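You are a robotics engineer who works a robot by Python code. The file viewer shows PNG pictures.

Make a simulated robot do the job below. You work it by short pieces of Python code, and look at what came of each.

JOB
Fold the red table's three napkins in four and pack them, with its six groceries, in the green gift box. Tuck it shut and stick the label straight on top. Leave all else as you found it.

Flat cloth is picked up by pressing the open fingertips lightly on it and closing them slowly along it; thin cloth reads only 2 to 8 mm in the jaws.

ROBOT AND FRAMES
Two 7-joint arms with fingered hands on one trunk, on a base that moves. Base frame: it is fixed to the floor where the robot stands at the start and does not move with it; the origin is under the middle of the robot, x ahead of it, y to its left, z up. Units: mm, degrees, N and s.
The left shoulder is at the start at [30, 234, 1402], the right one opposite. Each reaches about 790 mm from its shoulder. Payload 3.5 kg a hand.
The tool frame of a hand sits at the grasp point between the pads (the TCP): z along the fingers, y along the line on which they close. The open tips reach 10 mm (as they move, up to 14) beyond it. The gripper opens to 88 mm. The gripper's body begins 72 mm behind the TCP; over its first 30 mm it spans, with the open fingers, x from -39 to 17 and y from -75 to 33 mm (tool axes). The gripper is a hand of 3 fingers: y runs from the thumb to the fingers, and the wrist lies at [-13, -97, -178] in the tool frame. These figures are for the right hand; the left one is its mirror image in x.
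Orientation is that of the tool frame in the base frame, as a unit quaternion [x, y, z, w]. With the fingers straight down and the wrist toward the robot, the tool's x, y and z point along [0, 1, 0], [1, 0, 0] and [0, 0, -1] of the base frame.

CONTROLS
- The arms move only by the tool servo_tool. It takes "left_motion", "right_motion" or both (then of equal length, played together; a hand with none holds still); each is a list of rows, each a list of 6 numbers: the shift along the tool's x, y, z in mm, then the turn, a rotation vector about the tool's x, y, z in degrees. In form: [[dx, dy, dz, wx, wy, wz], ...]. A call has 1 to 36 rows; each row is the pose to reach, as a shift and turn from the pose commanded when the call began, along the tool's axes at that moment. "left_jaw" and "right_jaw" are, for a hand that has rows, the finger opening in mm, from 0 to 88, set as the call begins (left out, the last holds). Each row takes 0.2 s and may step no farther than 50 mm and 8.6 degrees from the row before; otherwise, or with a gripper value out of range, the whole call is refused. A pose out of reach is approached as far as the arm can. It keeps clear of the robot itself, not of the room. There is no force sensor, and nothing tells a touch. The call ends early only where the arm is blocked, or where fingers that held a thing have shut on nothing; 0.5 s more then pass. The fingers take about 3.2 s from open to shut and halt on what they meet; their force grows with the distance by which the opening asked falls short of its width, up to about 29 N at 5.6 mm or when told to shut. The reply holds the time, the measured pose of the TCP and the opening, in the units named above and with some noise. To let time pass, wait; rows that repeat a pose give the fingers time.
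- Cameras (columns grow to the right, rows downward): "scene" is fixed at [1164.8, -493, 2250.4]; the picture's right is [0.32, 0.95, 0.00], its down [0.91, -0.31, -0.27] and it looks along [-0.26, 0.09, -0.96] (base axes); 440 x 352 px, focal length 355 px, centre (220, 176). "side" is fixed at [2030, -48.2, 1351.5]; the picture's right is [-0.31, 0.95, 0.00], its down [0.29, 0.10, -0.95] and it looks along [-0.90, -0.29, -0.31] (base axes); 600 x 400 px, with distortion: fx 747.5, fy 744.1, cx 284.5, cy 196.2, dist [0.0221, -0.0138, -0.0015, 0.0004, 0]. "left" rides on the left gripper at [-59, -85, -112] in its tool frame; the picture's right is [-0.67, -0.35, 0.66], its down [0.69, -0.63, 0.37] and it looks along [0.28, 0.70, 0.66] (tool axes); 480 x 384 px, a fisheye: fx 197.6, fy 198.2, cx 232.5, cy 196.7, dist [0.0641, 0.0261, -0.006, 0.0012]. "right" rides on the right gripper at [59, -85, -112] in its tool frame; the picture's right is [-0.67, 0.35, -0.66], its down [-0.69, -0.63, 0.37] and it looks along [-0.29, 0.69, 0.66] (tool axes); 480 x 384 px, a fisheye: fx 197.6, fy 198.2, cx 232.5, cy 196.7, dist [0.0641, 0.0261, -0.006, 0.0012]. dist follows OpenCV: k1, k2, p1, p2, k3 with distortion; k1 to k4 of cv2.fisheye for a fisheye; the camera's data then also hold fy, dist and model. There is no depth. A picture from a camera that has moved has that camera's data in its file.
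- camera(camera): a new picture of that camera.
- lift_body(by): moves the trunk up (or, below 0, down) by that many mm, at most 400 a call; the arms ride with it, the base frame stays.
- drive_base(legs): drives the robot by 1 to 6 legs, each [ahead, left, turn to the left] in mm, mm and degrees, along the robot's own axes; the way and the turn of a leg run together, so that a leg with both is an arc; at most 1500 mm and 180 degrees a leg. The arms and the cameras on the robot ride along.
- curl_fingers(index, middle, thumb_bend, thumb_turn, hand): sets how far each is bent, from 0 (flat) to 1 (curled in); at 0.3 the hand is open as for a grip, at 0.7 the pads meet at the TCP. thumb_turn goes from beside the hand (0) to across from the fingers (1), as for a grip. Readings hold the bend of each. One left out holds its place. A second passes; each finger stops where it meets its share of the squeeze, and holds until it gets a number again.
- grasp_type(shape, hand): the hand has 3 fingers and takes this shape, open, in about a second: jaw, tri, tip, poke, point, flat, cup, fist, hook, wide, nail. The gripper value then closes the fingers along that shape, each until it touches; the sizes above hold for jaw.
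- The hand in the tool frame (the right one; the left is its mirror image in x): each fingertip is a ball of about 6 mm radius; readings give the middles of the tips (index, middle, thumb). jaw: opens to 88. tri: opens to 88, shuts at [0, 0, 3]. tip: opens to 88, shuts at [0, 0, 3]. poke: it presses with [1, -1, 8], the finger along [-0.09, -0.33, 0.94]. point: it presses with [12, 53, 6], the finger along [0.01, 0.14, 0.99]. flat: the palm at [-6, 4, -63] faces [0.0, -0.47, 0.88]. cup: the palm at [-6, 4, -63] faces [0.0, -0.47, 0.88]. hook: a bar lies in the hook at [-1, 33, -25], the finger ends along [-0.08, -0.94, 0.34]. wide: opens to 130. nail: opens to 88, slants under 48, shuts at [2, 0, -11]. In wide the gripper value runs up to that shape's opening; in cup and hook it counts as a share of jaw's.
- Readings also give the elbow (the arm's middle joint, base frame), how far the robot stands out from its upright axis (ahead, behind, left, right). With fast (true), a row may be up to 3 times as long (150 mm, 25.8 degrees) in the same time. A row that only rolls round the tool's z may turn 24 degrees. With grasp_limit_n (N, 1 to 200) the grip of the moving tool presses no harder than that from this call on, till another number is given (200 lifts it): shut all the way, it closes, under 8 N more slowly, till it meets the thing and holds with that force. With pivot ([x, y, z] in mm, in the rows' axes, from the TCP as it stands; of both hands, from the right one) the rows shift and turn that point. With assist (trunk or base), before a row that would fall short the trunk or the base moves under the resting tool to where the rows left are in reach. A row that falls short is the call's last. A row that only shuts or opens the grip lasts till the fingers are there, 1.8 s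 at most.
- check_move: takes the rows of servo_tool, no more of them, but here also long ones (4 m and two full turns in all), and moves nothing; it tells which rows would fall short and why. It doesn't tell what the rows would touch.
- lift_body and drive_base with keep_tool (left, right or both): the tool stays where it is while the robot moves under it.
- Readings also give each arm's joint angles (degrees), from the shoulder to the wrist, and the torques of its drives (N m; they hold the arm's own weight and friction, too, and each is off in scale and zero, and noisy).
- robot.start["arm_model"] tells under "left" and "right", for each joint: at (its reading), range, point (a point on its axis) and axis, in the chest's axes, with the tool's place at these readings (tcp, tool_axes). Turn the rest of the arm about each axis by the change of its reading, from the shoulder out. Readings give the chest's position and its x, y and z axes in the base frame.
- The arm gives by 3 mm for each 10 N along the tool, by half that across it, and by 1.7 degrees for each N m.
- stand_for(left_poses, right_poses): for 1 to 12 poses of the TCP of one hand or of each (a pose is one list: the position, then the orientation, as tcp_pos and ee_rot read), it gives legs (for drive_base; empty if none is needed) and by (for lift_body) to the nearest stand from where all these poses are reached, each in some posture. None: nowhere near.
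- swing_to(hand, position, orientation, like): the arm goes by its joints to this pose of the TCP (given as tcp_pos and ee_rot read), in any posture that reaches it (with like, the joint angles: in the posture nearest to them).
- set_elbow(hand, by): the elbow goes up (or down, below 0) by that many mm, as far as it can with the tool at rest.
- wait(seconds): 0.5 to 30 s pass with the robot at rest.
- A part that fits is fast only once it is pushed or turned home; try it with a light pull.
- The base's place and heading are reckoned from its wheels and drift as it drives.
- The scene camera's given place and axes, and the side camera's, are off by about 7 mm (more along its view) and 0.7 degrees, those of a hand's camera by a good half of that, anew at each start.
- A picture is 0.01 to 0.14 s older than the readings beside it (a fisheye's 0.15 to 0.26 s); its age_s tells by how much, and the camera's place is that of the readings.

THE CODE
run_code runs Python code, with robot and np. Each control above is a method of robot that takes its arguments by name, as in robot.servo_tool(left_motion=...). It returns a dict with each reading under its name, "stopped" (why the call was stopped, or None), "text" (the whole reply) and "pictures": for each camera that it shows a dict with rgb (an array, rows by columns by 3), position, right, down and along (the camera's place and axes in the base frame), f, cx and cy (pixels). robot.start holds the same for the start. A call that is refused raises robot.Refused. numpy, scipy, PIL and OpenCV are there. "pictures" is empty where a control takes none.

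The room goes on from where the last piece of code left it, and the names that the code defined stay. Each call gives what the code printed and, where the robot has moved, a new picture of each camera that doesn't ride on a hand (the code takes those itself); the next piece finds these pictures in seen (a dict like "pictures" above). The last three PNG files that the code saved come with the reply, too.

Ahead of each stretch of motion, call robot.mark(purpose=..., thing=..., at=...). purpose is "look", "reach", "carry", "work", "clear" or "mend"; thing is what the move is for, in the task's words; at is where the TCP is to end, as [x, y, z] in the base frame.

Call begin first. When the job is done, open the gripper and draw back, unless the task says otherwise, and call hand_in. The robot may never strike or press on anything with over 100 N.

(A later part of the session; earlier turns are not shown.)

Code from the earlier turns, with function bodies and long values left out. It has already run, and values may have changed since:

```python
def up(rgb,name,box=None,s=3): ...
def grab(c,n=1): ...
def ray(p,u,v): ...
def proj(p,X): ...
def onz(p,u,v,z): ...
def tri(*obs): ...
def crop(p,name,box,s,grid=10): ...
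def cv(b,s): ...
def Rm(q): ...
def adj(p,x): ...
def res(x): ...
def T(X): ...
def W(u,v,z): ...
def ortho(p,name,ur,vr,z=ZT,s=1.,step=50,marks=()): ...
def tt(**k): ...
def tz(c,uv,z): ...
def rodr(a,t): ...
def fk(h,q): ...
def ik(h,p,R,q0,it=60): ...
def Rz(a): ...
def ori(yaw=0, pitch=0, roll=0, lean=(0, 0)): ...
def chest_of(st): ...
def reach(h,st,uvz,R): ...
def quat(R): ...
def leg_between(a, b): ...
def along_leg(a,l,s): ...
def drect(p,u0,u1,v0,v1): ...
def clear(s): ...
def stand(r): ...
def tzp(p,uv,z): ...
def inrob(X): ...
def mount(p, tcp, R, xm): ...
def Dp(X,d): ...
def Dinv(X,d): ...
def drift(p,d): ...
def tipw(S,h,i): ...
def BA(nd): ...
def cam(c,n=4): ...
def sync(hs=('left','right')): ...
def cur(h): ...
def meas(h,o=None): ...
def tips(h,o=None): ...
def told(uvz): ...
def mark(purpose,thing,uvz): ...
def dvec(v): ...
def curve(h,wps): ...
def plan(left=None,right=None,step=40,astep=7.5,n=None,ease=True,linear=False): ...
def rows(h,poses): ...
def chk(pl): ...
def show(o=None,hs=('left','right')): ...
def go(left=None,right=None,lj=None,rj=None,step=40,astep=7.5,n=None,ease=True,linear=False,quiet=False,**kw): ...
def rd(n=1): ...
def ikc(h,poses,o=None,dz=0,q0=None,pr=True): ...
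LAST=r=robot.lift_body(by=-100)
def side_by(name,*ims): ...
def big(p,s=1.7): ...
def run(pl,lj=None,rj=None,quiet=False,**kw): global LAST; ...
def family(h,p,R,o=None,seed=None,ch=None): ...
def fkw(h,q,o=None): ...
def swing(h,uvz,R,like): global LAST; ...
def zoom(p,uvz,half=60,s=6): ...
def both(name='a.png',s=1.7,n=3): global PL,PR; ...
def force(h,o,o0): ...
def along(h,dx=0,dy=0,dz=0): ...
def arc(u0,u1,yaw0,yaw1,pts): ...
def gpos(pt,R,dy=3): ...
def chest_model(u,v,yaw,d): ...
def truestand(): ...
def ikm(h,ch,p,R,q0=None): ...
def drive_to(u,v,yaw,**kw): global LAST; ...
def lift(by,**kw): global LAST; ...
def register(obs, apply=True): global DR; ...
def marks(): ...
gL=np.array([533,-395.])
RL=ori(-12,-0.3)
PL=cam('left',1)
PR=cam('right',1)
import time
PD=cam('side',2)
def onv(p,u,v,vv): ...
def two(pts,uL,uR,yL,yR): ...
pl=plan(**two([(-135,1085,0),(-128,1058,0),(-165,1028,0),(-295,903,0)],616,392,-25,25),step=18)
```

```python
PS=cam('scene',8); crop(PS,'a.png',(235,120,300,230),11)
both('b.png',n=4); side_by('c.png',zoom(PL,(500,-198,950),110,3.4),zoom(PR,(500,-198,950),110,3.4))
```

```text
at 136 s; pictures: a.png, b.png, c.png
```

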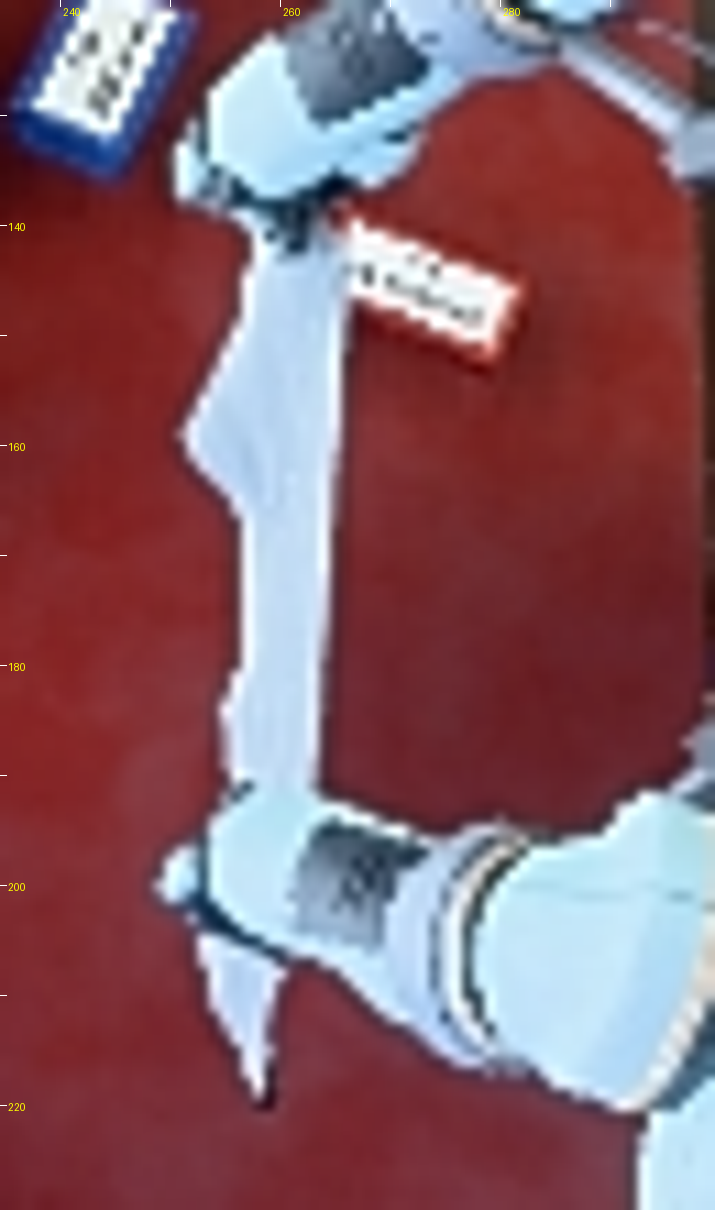

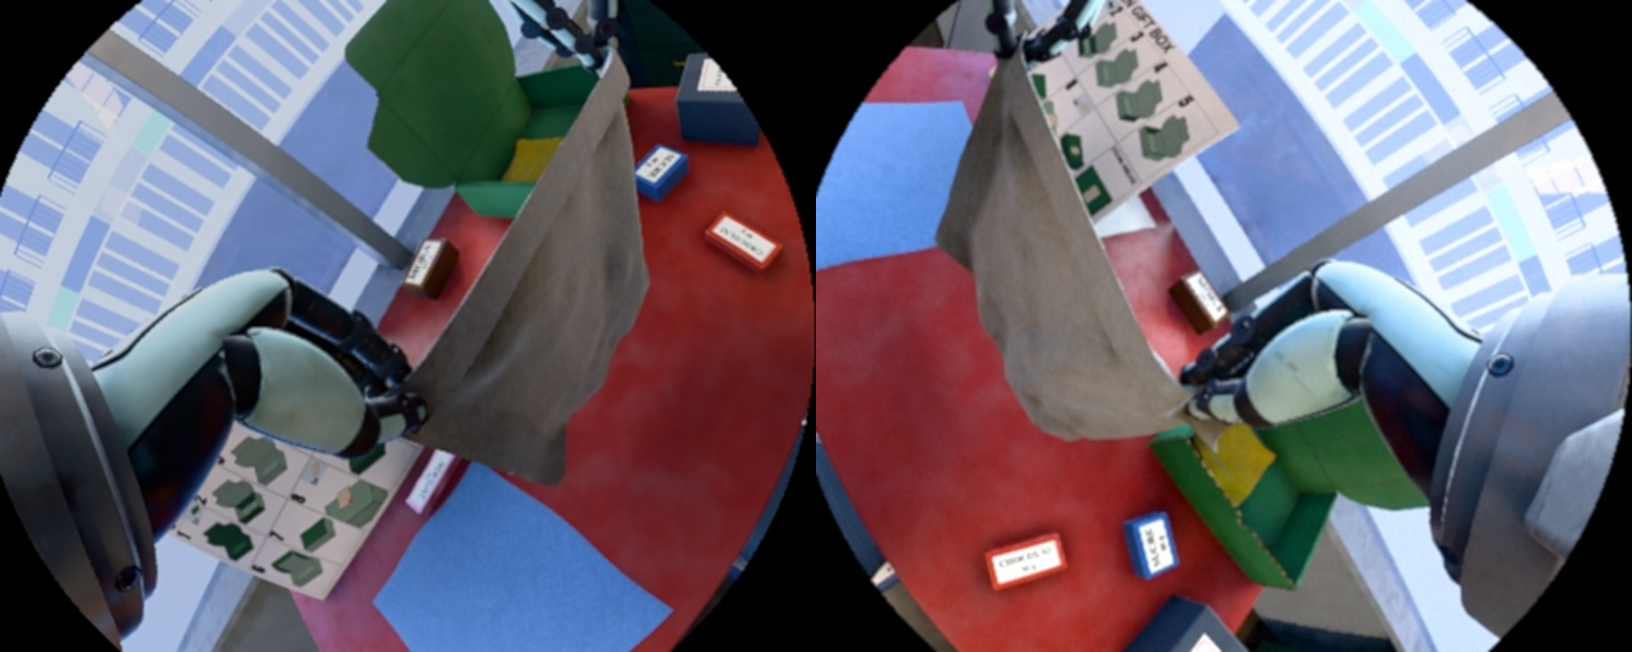

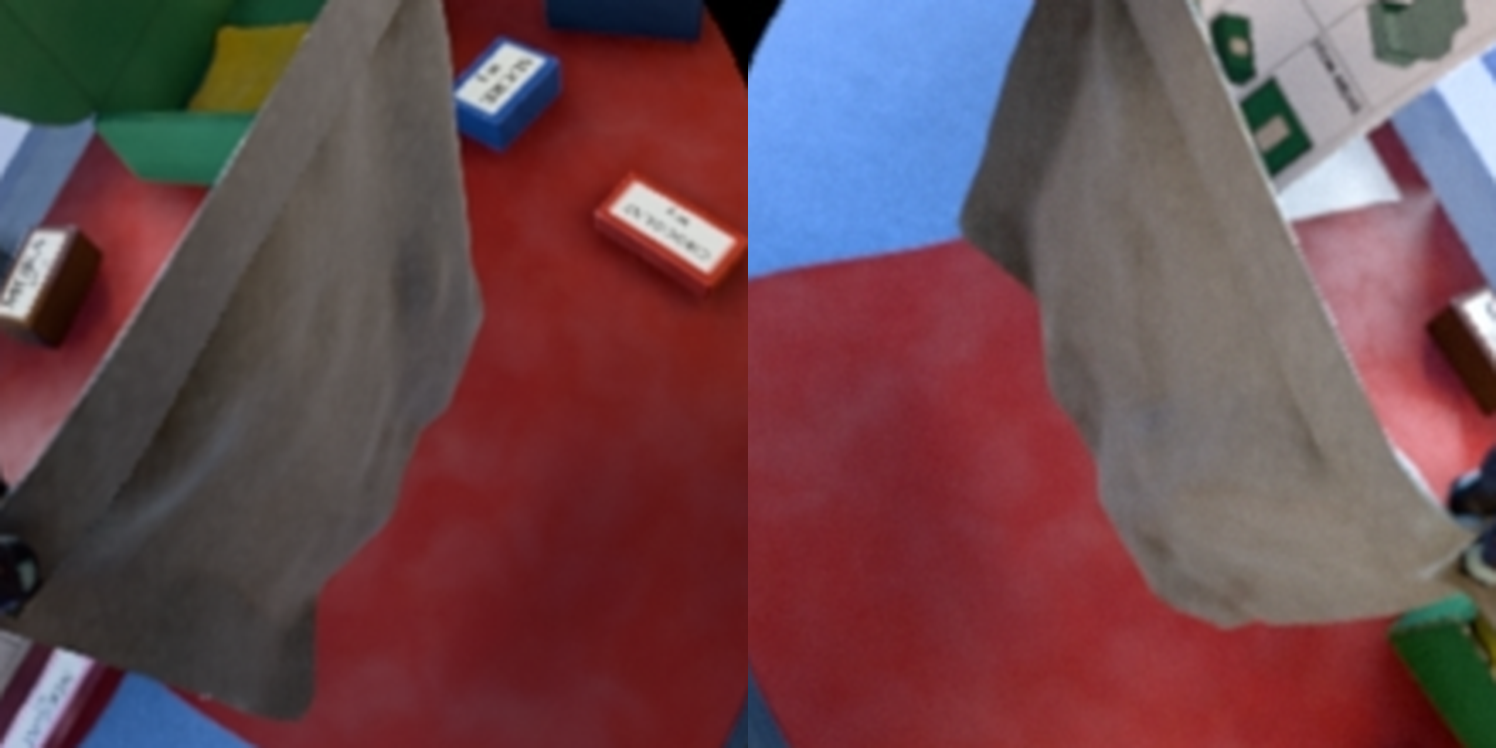

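```python
pl=plan(**two([(-135,1078,0),(-128,1048,0),(-165,1018,0),(-295,893,0)],616,392,-25,25),step=18); run(pl)
both('b.png',n=1); PS=cam('scene',4); ortho(PS,'c.png',(320,700),(-350,-50),s=2.5); PD=cam('side',2); crop(PD,'a.png',(280,200,480,335),6)
```

```text
t 140.6 rows 20 trunk [-282.0, 173.0]
left tcp [ 616.  -293.9  895.1] err [0.  1.1 2.1] rot err 0.2 w 4.6 tipz [886.4 887.5 888.2] elbow [ 893.  -44. 1147.] q [ 67.  52. -75.  97.  64. -56.  62.]
right tcp [ 391.8 -295.6  893.8] err [-0.2 -0.6  0.8] rot err 0.4 w 0.0 tipz [885.4 883.5 884.8] elbow [ 105.  -49. 1117.] q [ 63.  45. -68.  95.  62. -64.  63.]
at 141 s; pictures: scene, side, b.png, c.png, a.png
```

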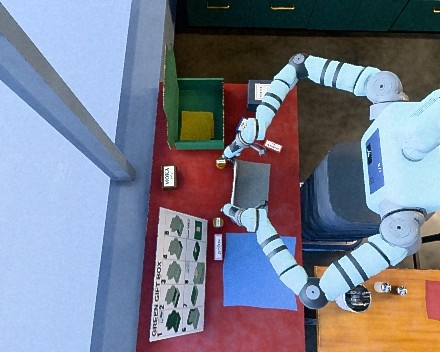

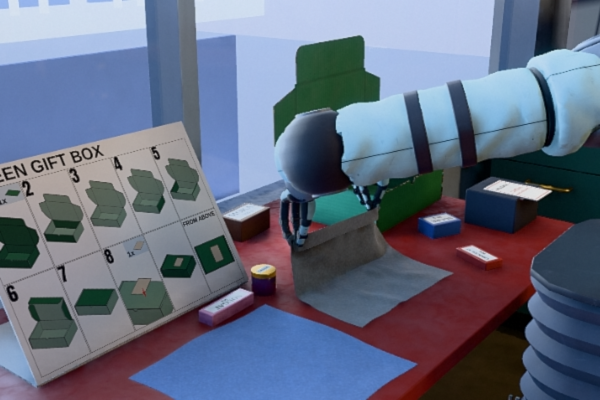

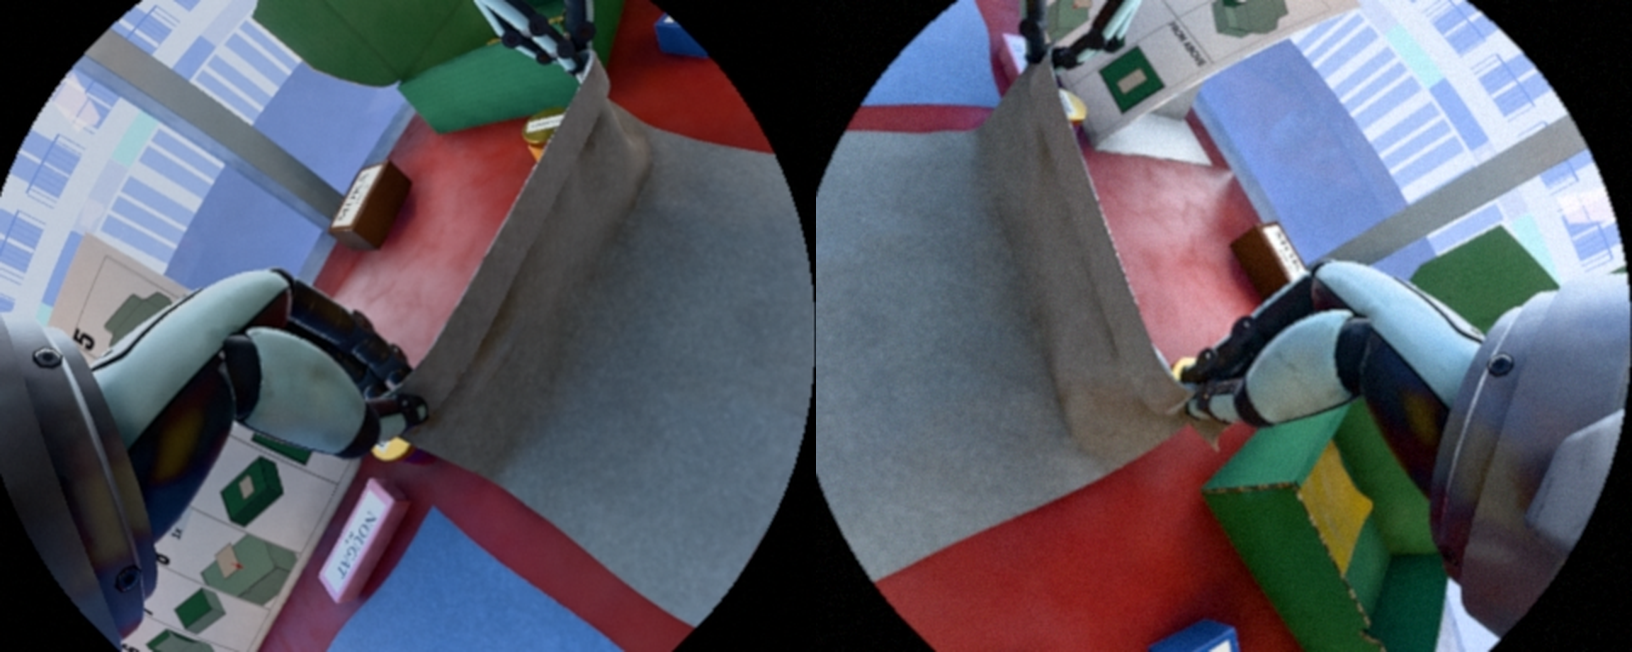

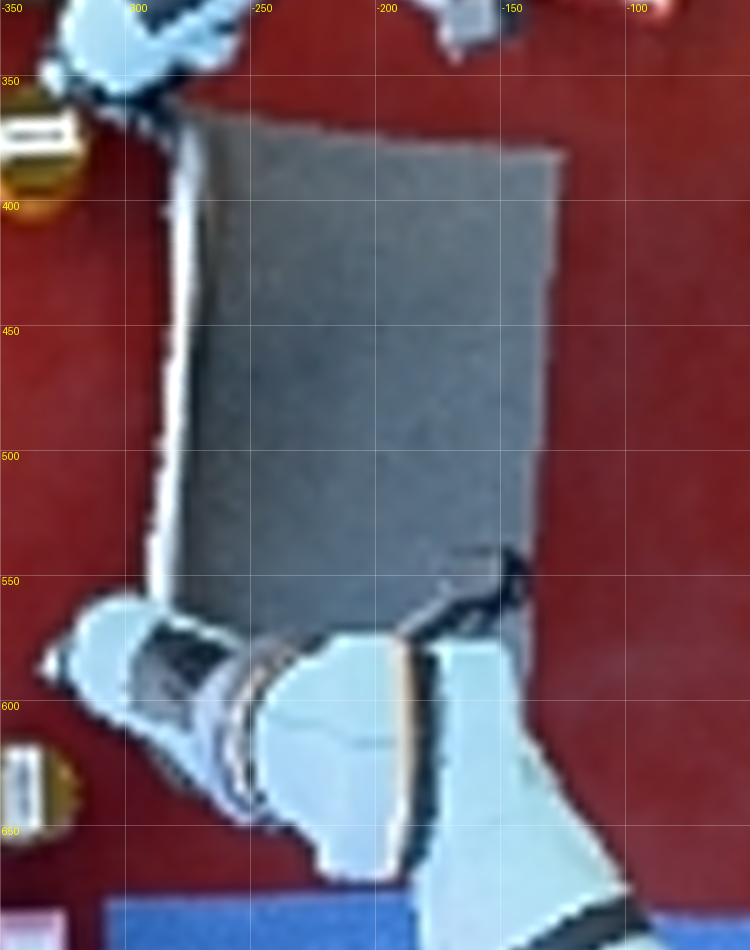

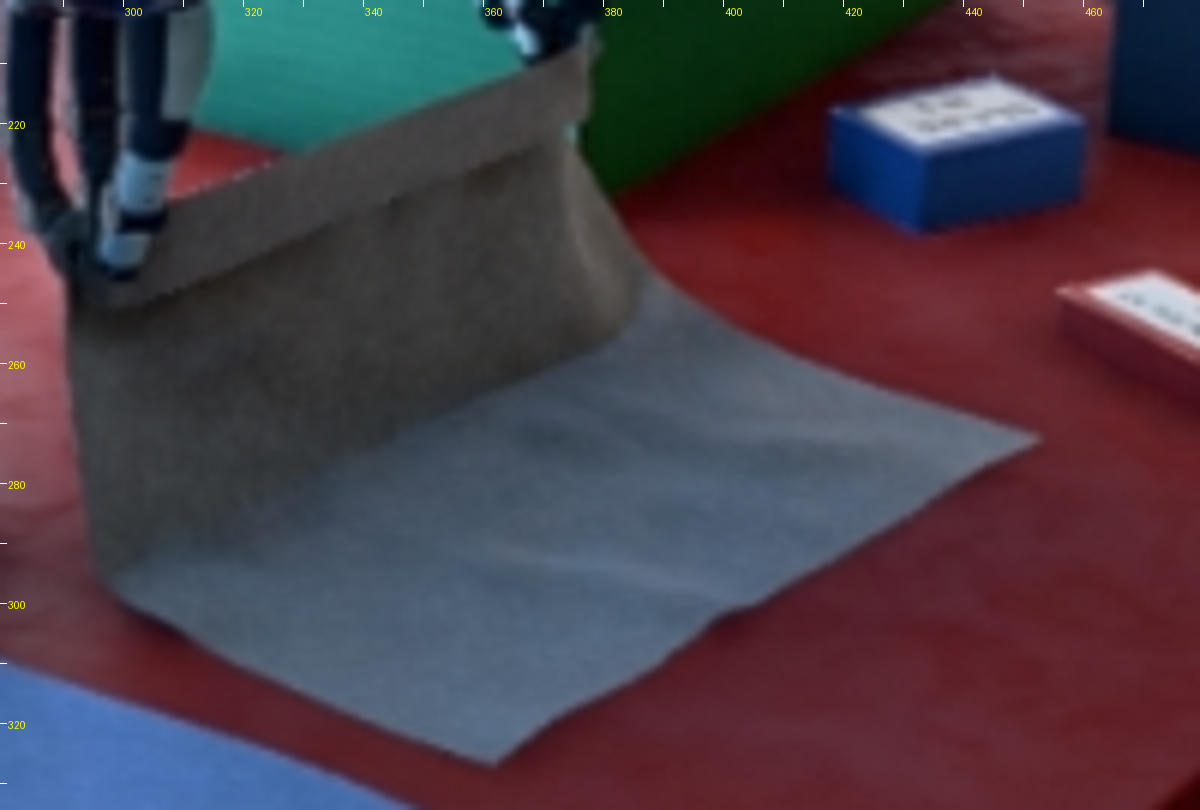

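```python
cL=T(onz(PD,280+495/6-.5,200+768/6-.5,803)); cR=T(onz(PD,280+1042/6-.5,200+438/6-.5,803)); print(cL,cR,T(onz(PL,693/1.7,625/1.7,803)))
pl=plan(left=[((620,-255,884),ori(-25,lean=(-8,0))),((626,-200,855),ori(-27,lean=(-22,0))),((628,-170,828),ori(-28,lean=(-32,0)))],right=[((396,-248,884),ori(23,lean=(-8,0))),((402,-185,855),ori(22,lean=(-22,0))),((404.5,-152,828),ori(21,lean=(-32,0)))],step=16); chk(pl); run(pl)
both('b.png',n=1); PS=cam('scene',4); ortho(PS,'c.png',(320,700),(-350,-50),s=2.5); PD=cam('side',2); crop(PD,'a.png',(280,200,480,335),6)
```

```text
[ 649.72202612 -140.01590243  803.        ] [ 381.81024238 -123.87038762  803.        ] [ 649.77884787 -146.09513823  803.        ]
CHECK {'left': 12, 'right': 12} every row is in reach
left fingertips at the last pose, as now bent (base frame): [[984.0, -271.0, 825.0], [995.0, -281.0, 823.0], [995.0, -268.0, 832.0]]
right fingertips at the last pose, as now bent (base frame): [[796.0, -179.0, 828.0], [778.0, -179.0, 822.0], [786.0, -173.0, 829.0]]
t 143.5 rows 12 trunk [-282.0, 173.0]
left tcp [ 628.5 -168.8  830. ] err [0.5 1.2 2. ] rot err 0.3 w 4.6 tipz [820.  817.8 826. ] elbow [ 899.  -37. 1136.] q [ 65.  52. -82.  96. 100. -63.  50.]
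right tcp [ 404.4 -152.9  828.3] err [-0.1 -0.9  0.3] rot err 0.5 w 0.0 tipz [822.3 815.7 822.5] elbow [ 109.  -43. 1096.] q [ 60.  43. -74.  99.  90. -77.  72.]
at 143 s; pictures: scene, side, b.png, c.png, a.png
```

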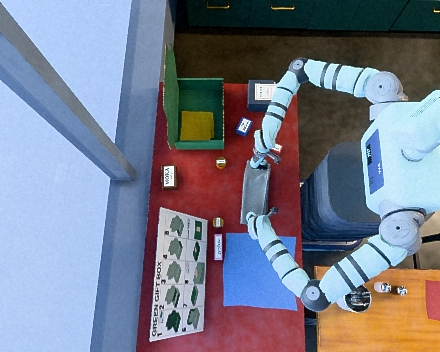

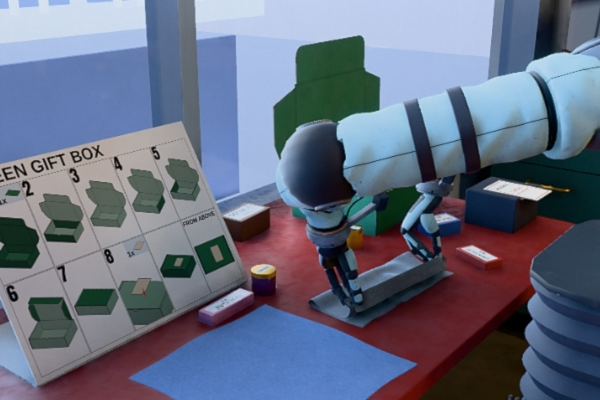

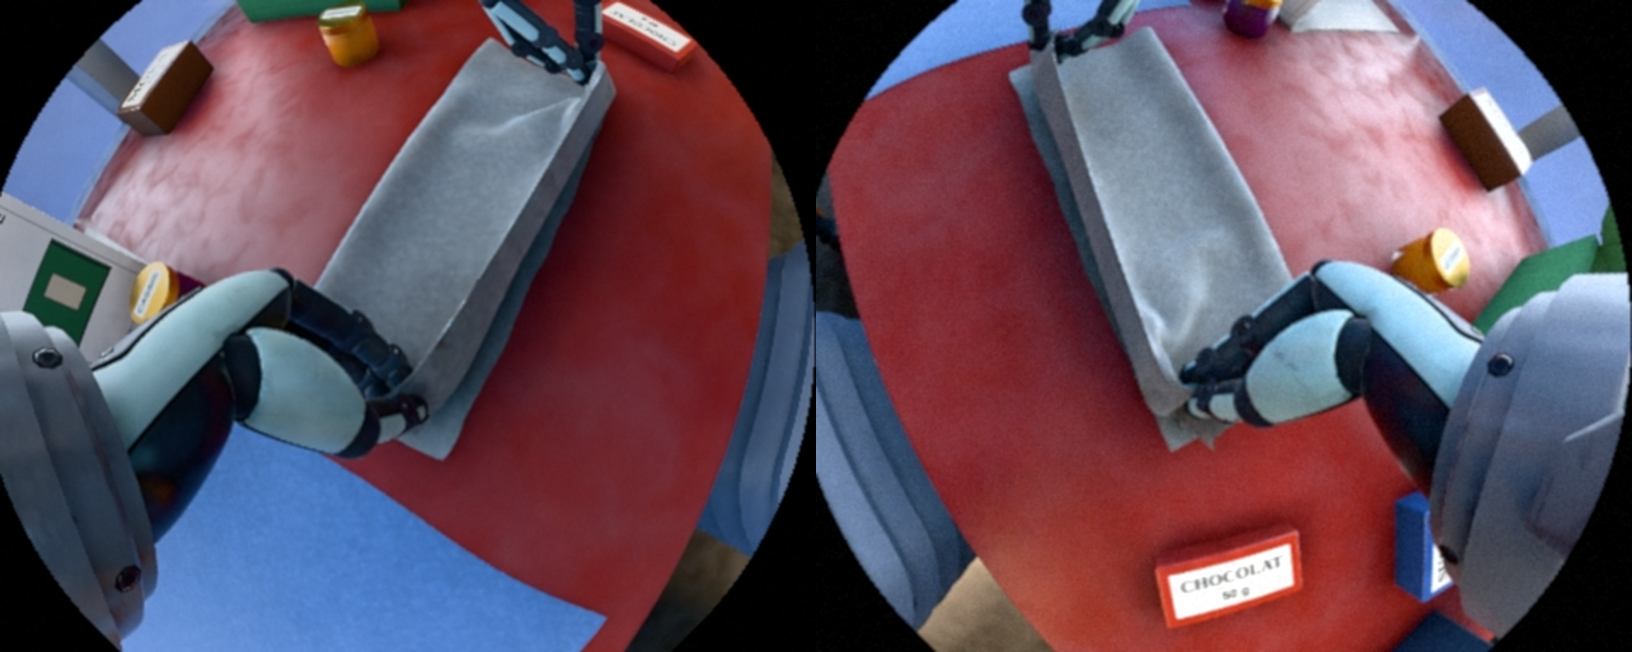

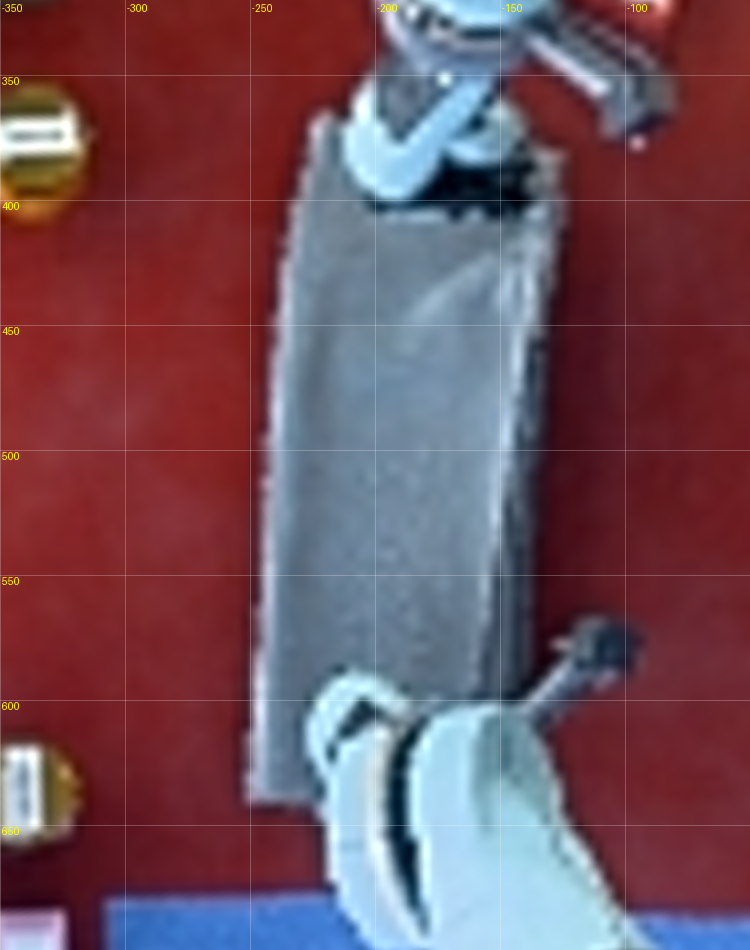

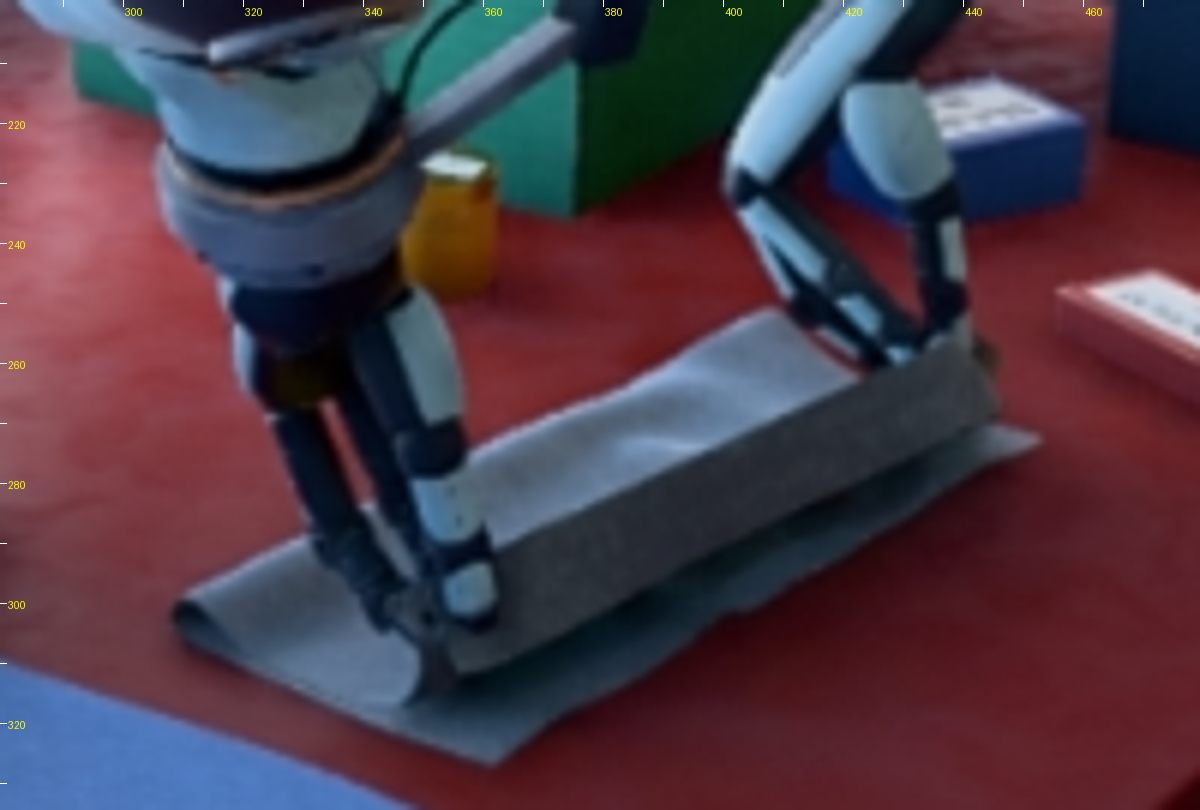

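```python
mark('mend','grey napkin, move its fold to the middle',(404,-166,817))
def gp(v,z,l,dzl=-2): return ((628+(v+170)*0.07,v,z+dzl),ori(-28,lean=(l,0))),((404.5+(v+170)*0.07,v+18,z),ori(21,lean=(l,0)))
W_=[gp(-215,862,-25),gp(-282,888,-15)]
go(left=[w[0] for w in W_],right=[w[1] for w in W_],step=20,quiet=True)
W_=[gp(-235,866,-28),gp(-198,834,-34),gp(-198,826,-34),gp(-208,817,-34),gp(-184,816.5,-34)]
pl=plan(left=[w[0] for w in W_],right=[w[1] for w in W_],step=11); run(pl)
both('b.png',n=1); PS=cam('scene',4); ortho(PS,'c.png',(320,700),(-350,-50),s=2.5); PD=cam('side',2); crop(PD,'a.png',(280,200,480,335),6)
```

```text
t 149.0 rows 15 trunk [-282.0, 173.0]
left tcp [ 627.2 -182.6  816.8] err [0.2 1.4 2.3] rot err 0.3 w 4.6 tipz [806.7 804.4 812.9] elbow [ 886.  -41. 1123.] q [ 64.  49. -80.  89. 103. -65.  45.]
right tcp [ 403.2 -167.2  816.5] err [-0.3 -1.2  0. ] rot err 0.5 w 0.0 tipz [810.7 803.9 810.9] elbow [ 120.  -46. 1091.] q [ 60.  41. -74.  92.  92. -77.  67.]
at 149 s; pictures: scene, side, b.png, c.png, a.png
```

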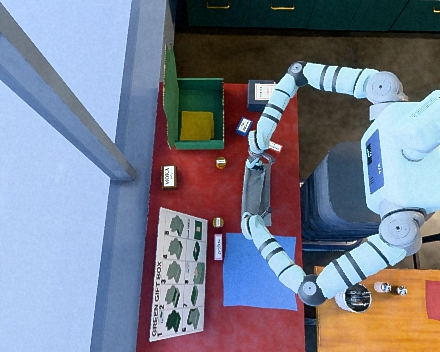

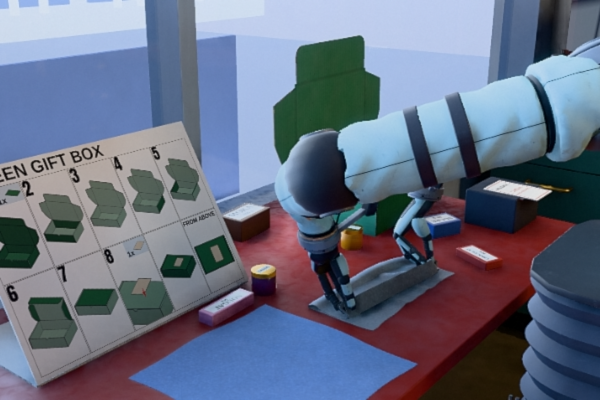

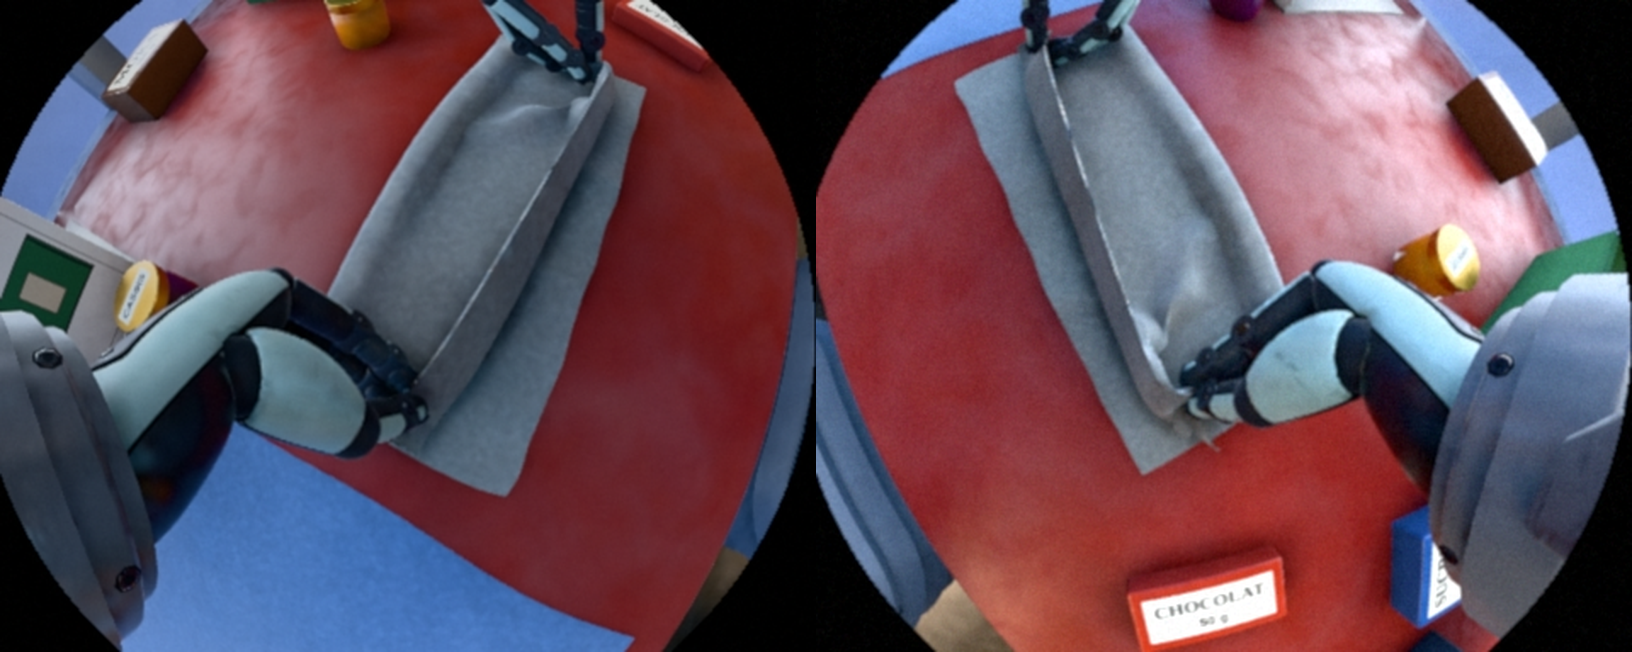

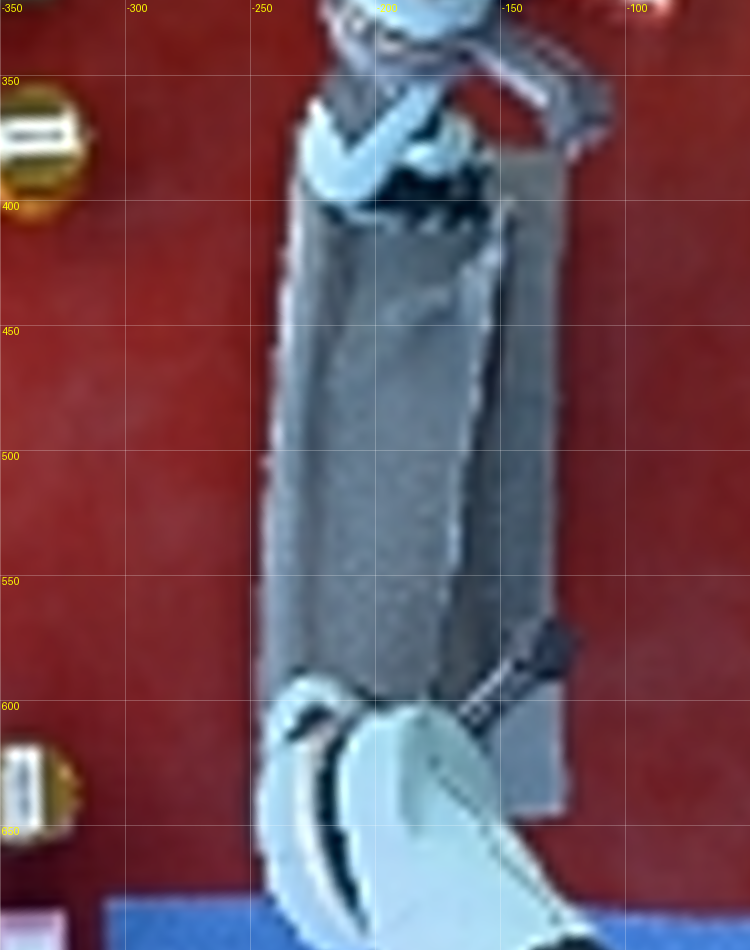

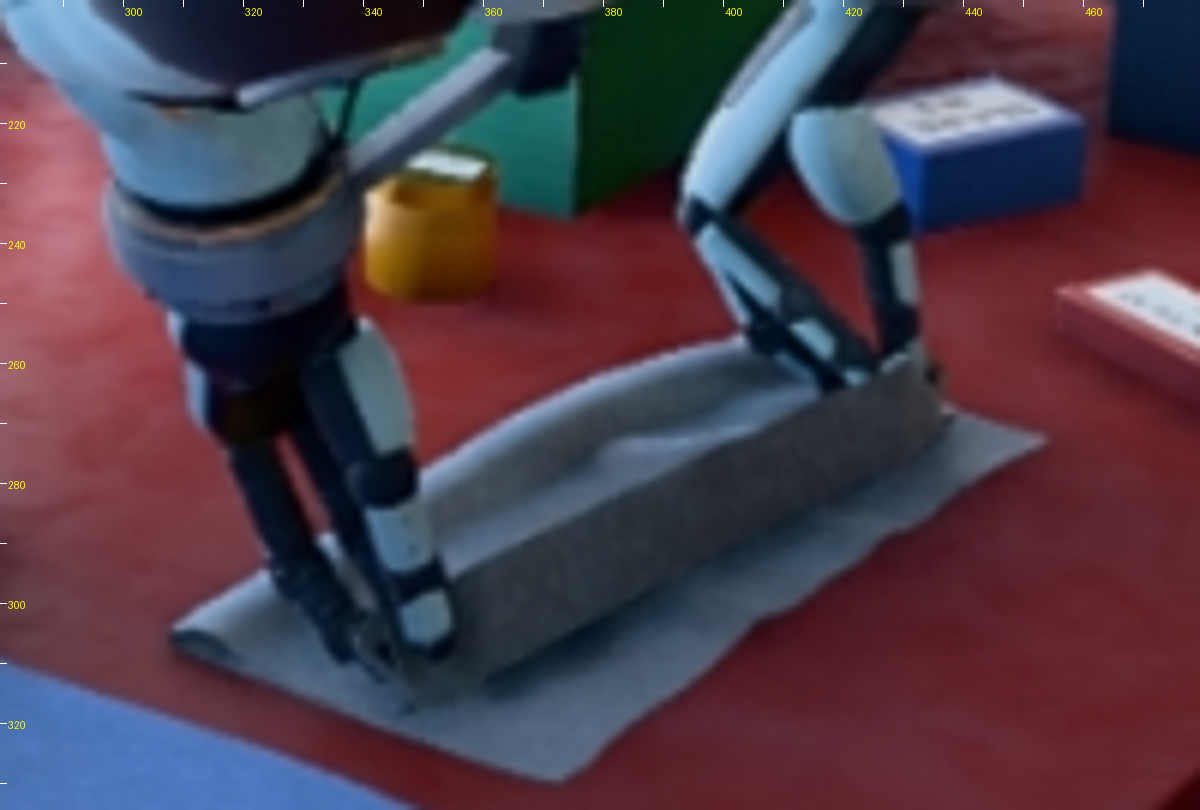

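```python
mark('clear','grey napkin',(385,-215,880))
pL=cur('left')[0];pR=cur('right')[0]
go(left=[(pL+[0,2,9],ori(-28,lean=(-22,0)))],right=[(pR+[0,2,9],ori(21,lean=(-22,0)))],lj=32,rj=32,n=5,quiet=True)
go(left=[((636,-186,850),ori(-25,lean=(-10,0))),((640,-210,885),ori(-18))],right=[((396,-170,850),ori(20,lean=(-10,0))),((378,-200,885),ori(16))],step=25)
both('b.png',n=2); PS=cam('scene',4); PD=cam('side',3); crop(PD,'a.png',(280,220,480,335),7)
side_by('c.png',ortho(PL,None,(340,680),(-280,-100),z=805,s=3.3,step=20),ortho(PR,None,(340,680),(-280,-100),z=805,s=3.3,step=20))
```

```text
t 152.4 rows 5 trunk [-282.0, 173.0]
left tcp [ 640.2 -209.4  887.3] err [0.2 0.6 2.3] rot err 0.4 w 32.3 tipz [878.2 879.2 879.2] elbow [ 936.   -5. 1141.] q [ 59.  60. -74. 118.  53. -68.  86.]
right tcp [ 377.  -201.3  885.5] err [-1.  -1.3  0.5] rot err 0.6 w 33.4 tipz [876.2 876.8 877.3] elbow [  67.  -17. 1104.] q [ 56.  52. -70. 118.  53. -80.  92.]
at 152 s; pictures: scene, side, b.png, a.png, c.png
```

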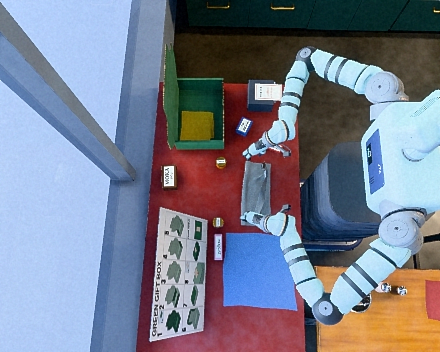

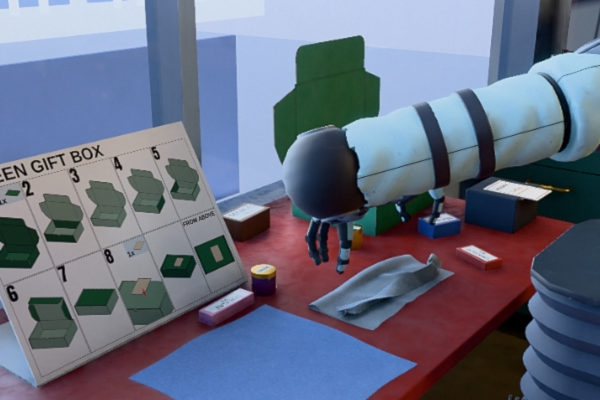

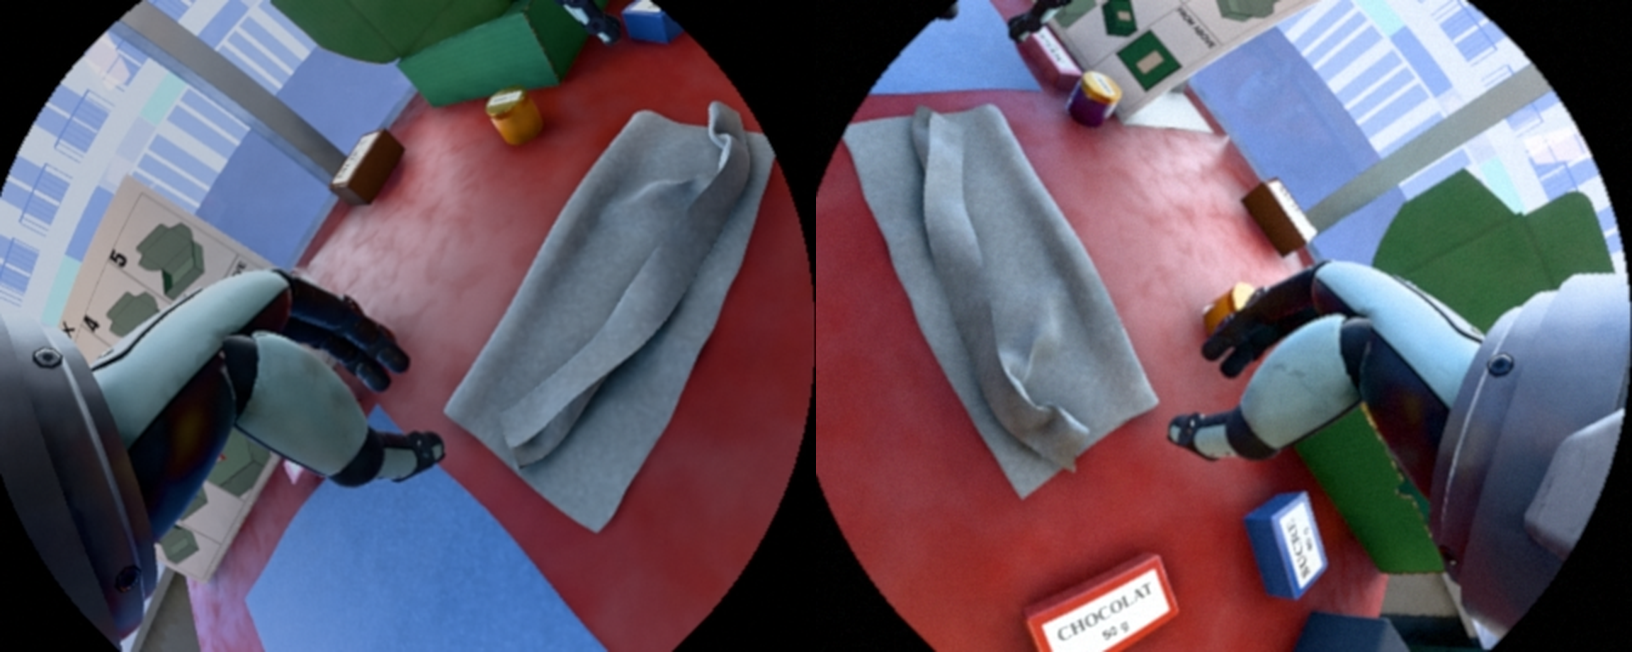

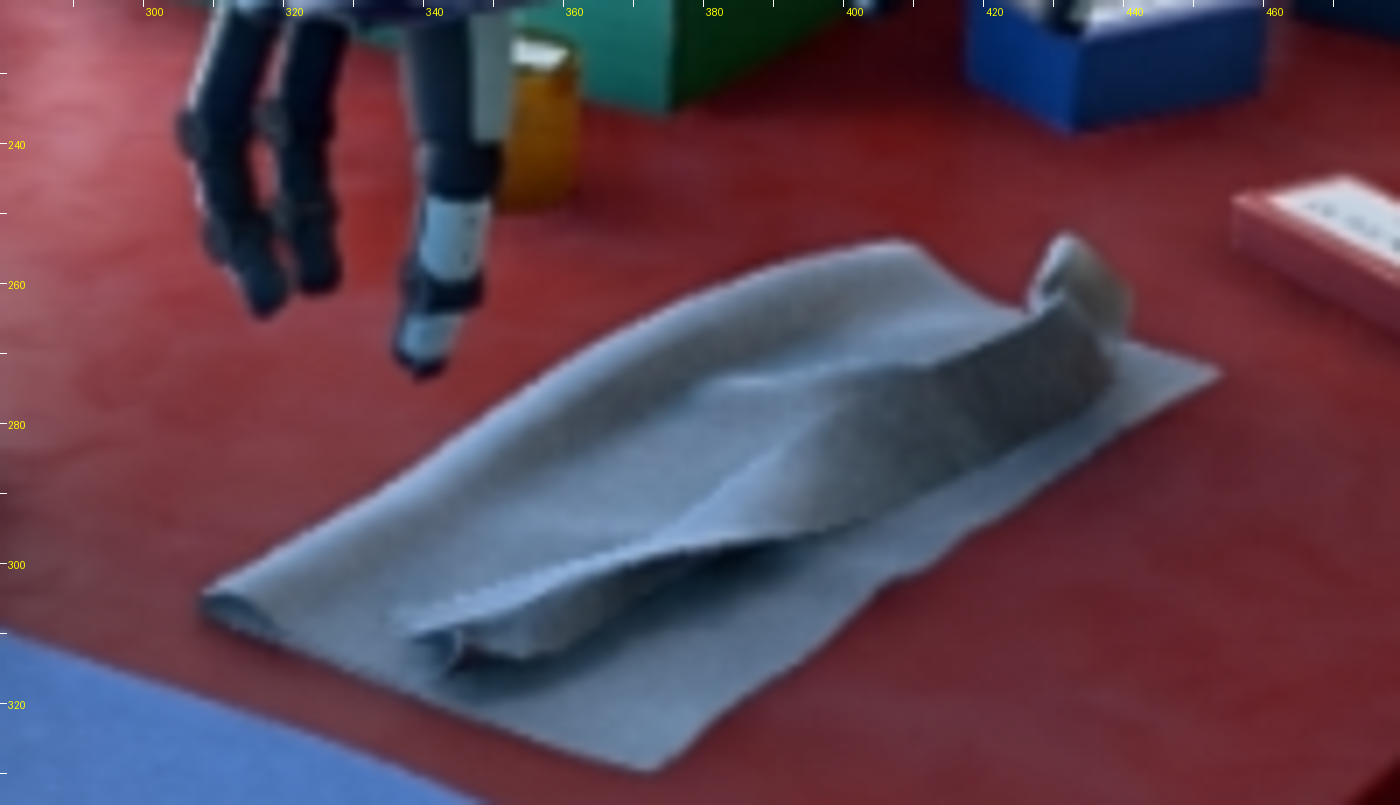

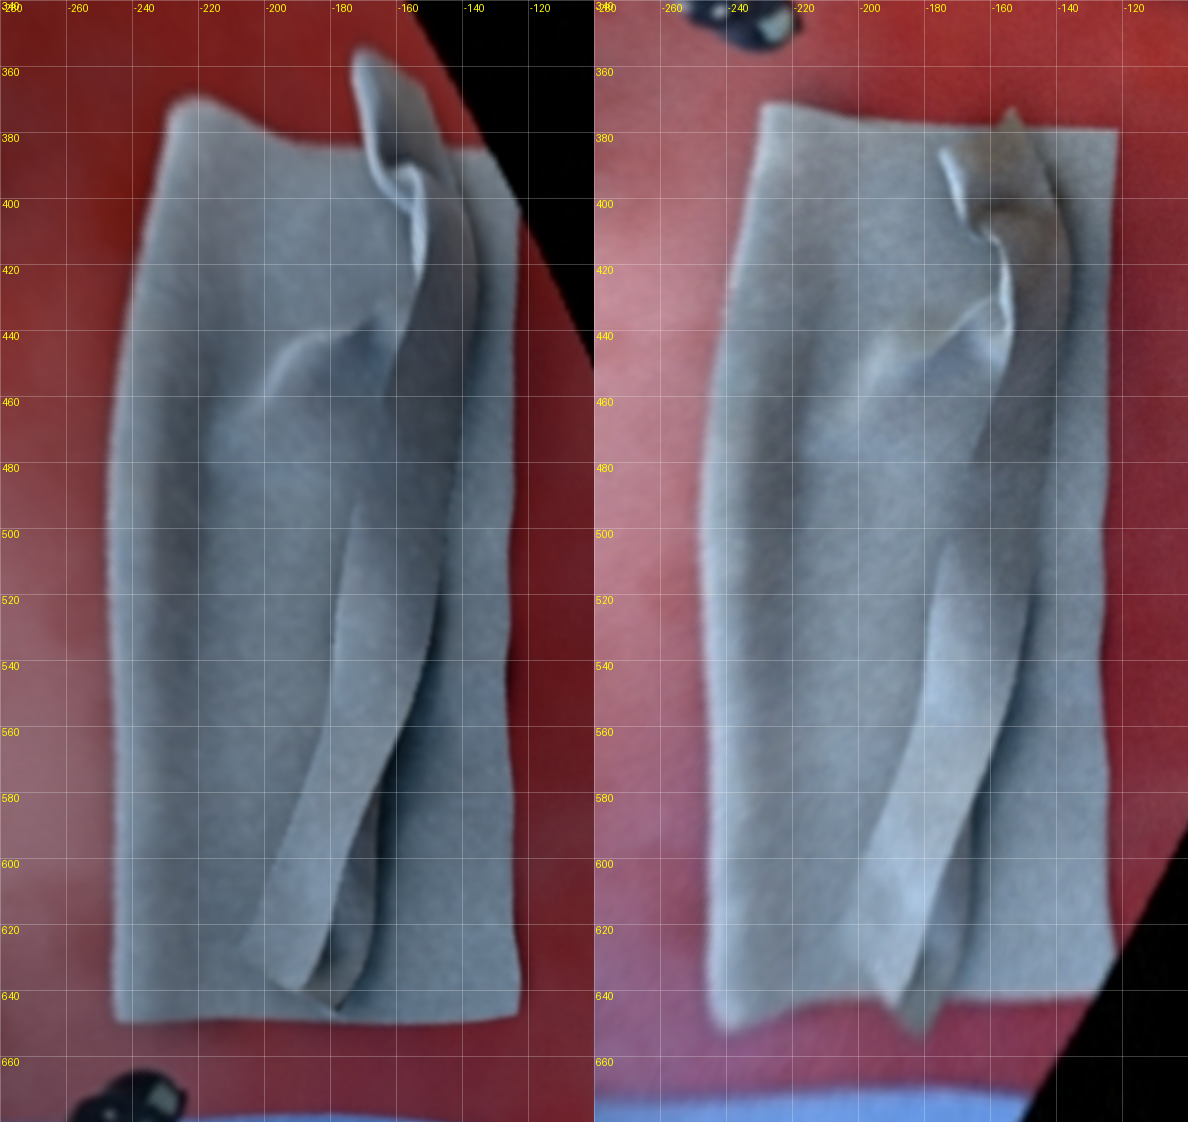

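```python
sync()
gL=np.array([633,-239.]);gR=np.array([390,-222.]); RL=ori(-6,0);RR_=ori(14,0)
mark('mend','grey napkin, regrip at its fold',(*gR,809))
go(left=[((*gL,845),RL),((*gL,820),RL)],right=[((*gR,845),RR_),((*gR,820),RR_)],lj=28,rj=31,n=5,grasp_limit_n=11); oL=LAST
def pinch(left=None,right=None,zl=807.8,zr=808,mid=17):
    a={}
    if left is not None: a['left']=[((left[0][0],left[0][1],zl),left[1])]
    if right is not None: a['right']=[((right[0][0],right[0][1],zr),right[1])]
    go(**a,n=3)
    J=lambda w:{k:w for k,h in [('lj','left'),('rj','right')] if h in a}
    go(**a,n=1,quiet=True,**J(mid),grasp_limit_n=11)
    for h in a: print(' mid',h,LAST[h+'_width'],LAST[h+'_fingertips'])
    a={h:[(np.array(w[0][0])+[0,0,1],w[0][1])] for h,w in a.items()}
    go(**a,n=2,quiet=True,**J(0))
    for h in a: print(' end',h,LAST[h+'_width'],LAST[h+'_fingertips'])
pinch((gL,RL),(gR,RR_))
both('b.png',n=1); side_by('a.png',zoom(PL,cur('left')[0]),zoom(PR,cur('right')[0]))
```

```text
t 153.8 rows 5 trunk [-282.0, 173.0]
left tcp [ 633.6 -238.7  818.9] err [ 0.6  0.3 -1.1] rot err 0.6 w 28.9 tipz [809.9 809.5 810.7] elbow [ 898.  -19. 1092.] q [ 56.  49. -76. 104.  45. -72.  97.]
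right tcp [ 389.7 -222.7  819.7] err [-0.3 -0.7 -0.3] rot err 0.3 w 31.5 tipz [810.4 811.1 811.9] elbow [  98.  -18. 1065.] q [ 52.  43. -72. 105.  44. -74.  90.]
t 154.6 rows 3 trunk [-282.0, 173.0]
left tcp [ 633.7 -237.8  809.6] err [0.7 1.2 1.8] rot err 0.6 w 29.3 tipz [800.6 800.2 802.3] elbow [ 895.  -18. 1086.] q [ 55.  48. -76. 102.  44. -70.  97.]
right tcp [ 390.  -221.8  810.4] err [-0.   0.2  2.4] rot err 0.3 w 31.9 tipz [801.1 801.8 802.6] elbow [ 100.  -20. 1064.] q [ 52.  43. -73. 103.  43. -72.  90.]
 mid left 11.4 [[-4.8, 8.3, 1.9], [8.6, 9.5, 1.6], [-0.9, -6.3, 0.5]]
 mid right 12.2 [[4.6, 6.3, 1.7], [-9.3, 8.7, 2.2], [1.4, -7.6, -0.1]]
 end left 4.9 [[-4.6, 7.6, 3.4], [8.5, 5.1, 2.9], [-0.8, -5.1, 1.7]]
 end right 3.4 [[4.7, 5.6, 2.5], [-9.0, 5.5, 1.4], [1.1, -5.6, 0.5]]
at 157 s; pictures: scene, side, b.png, a.png
```

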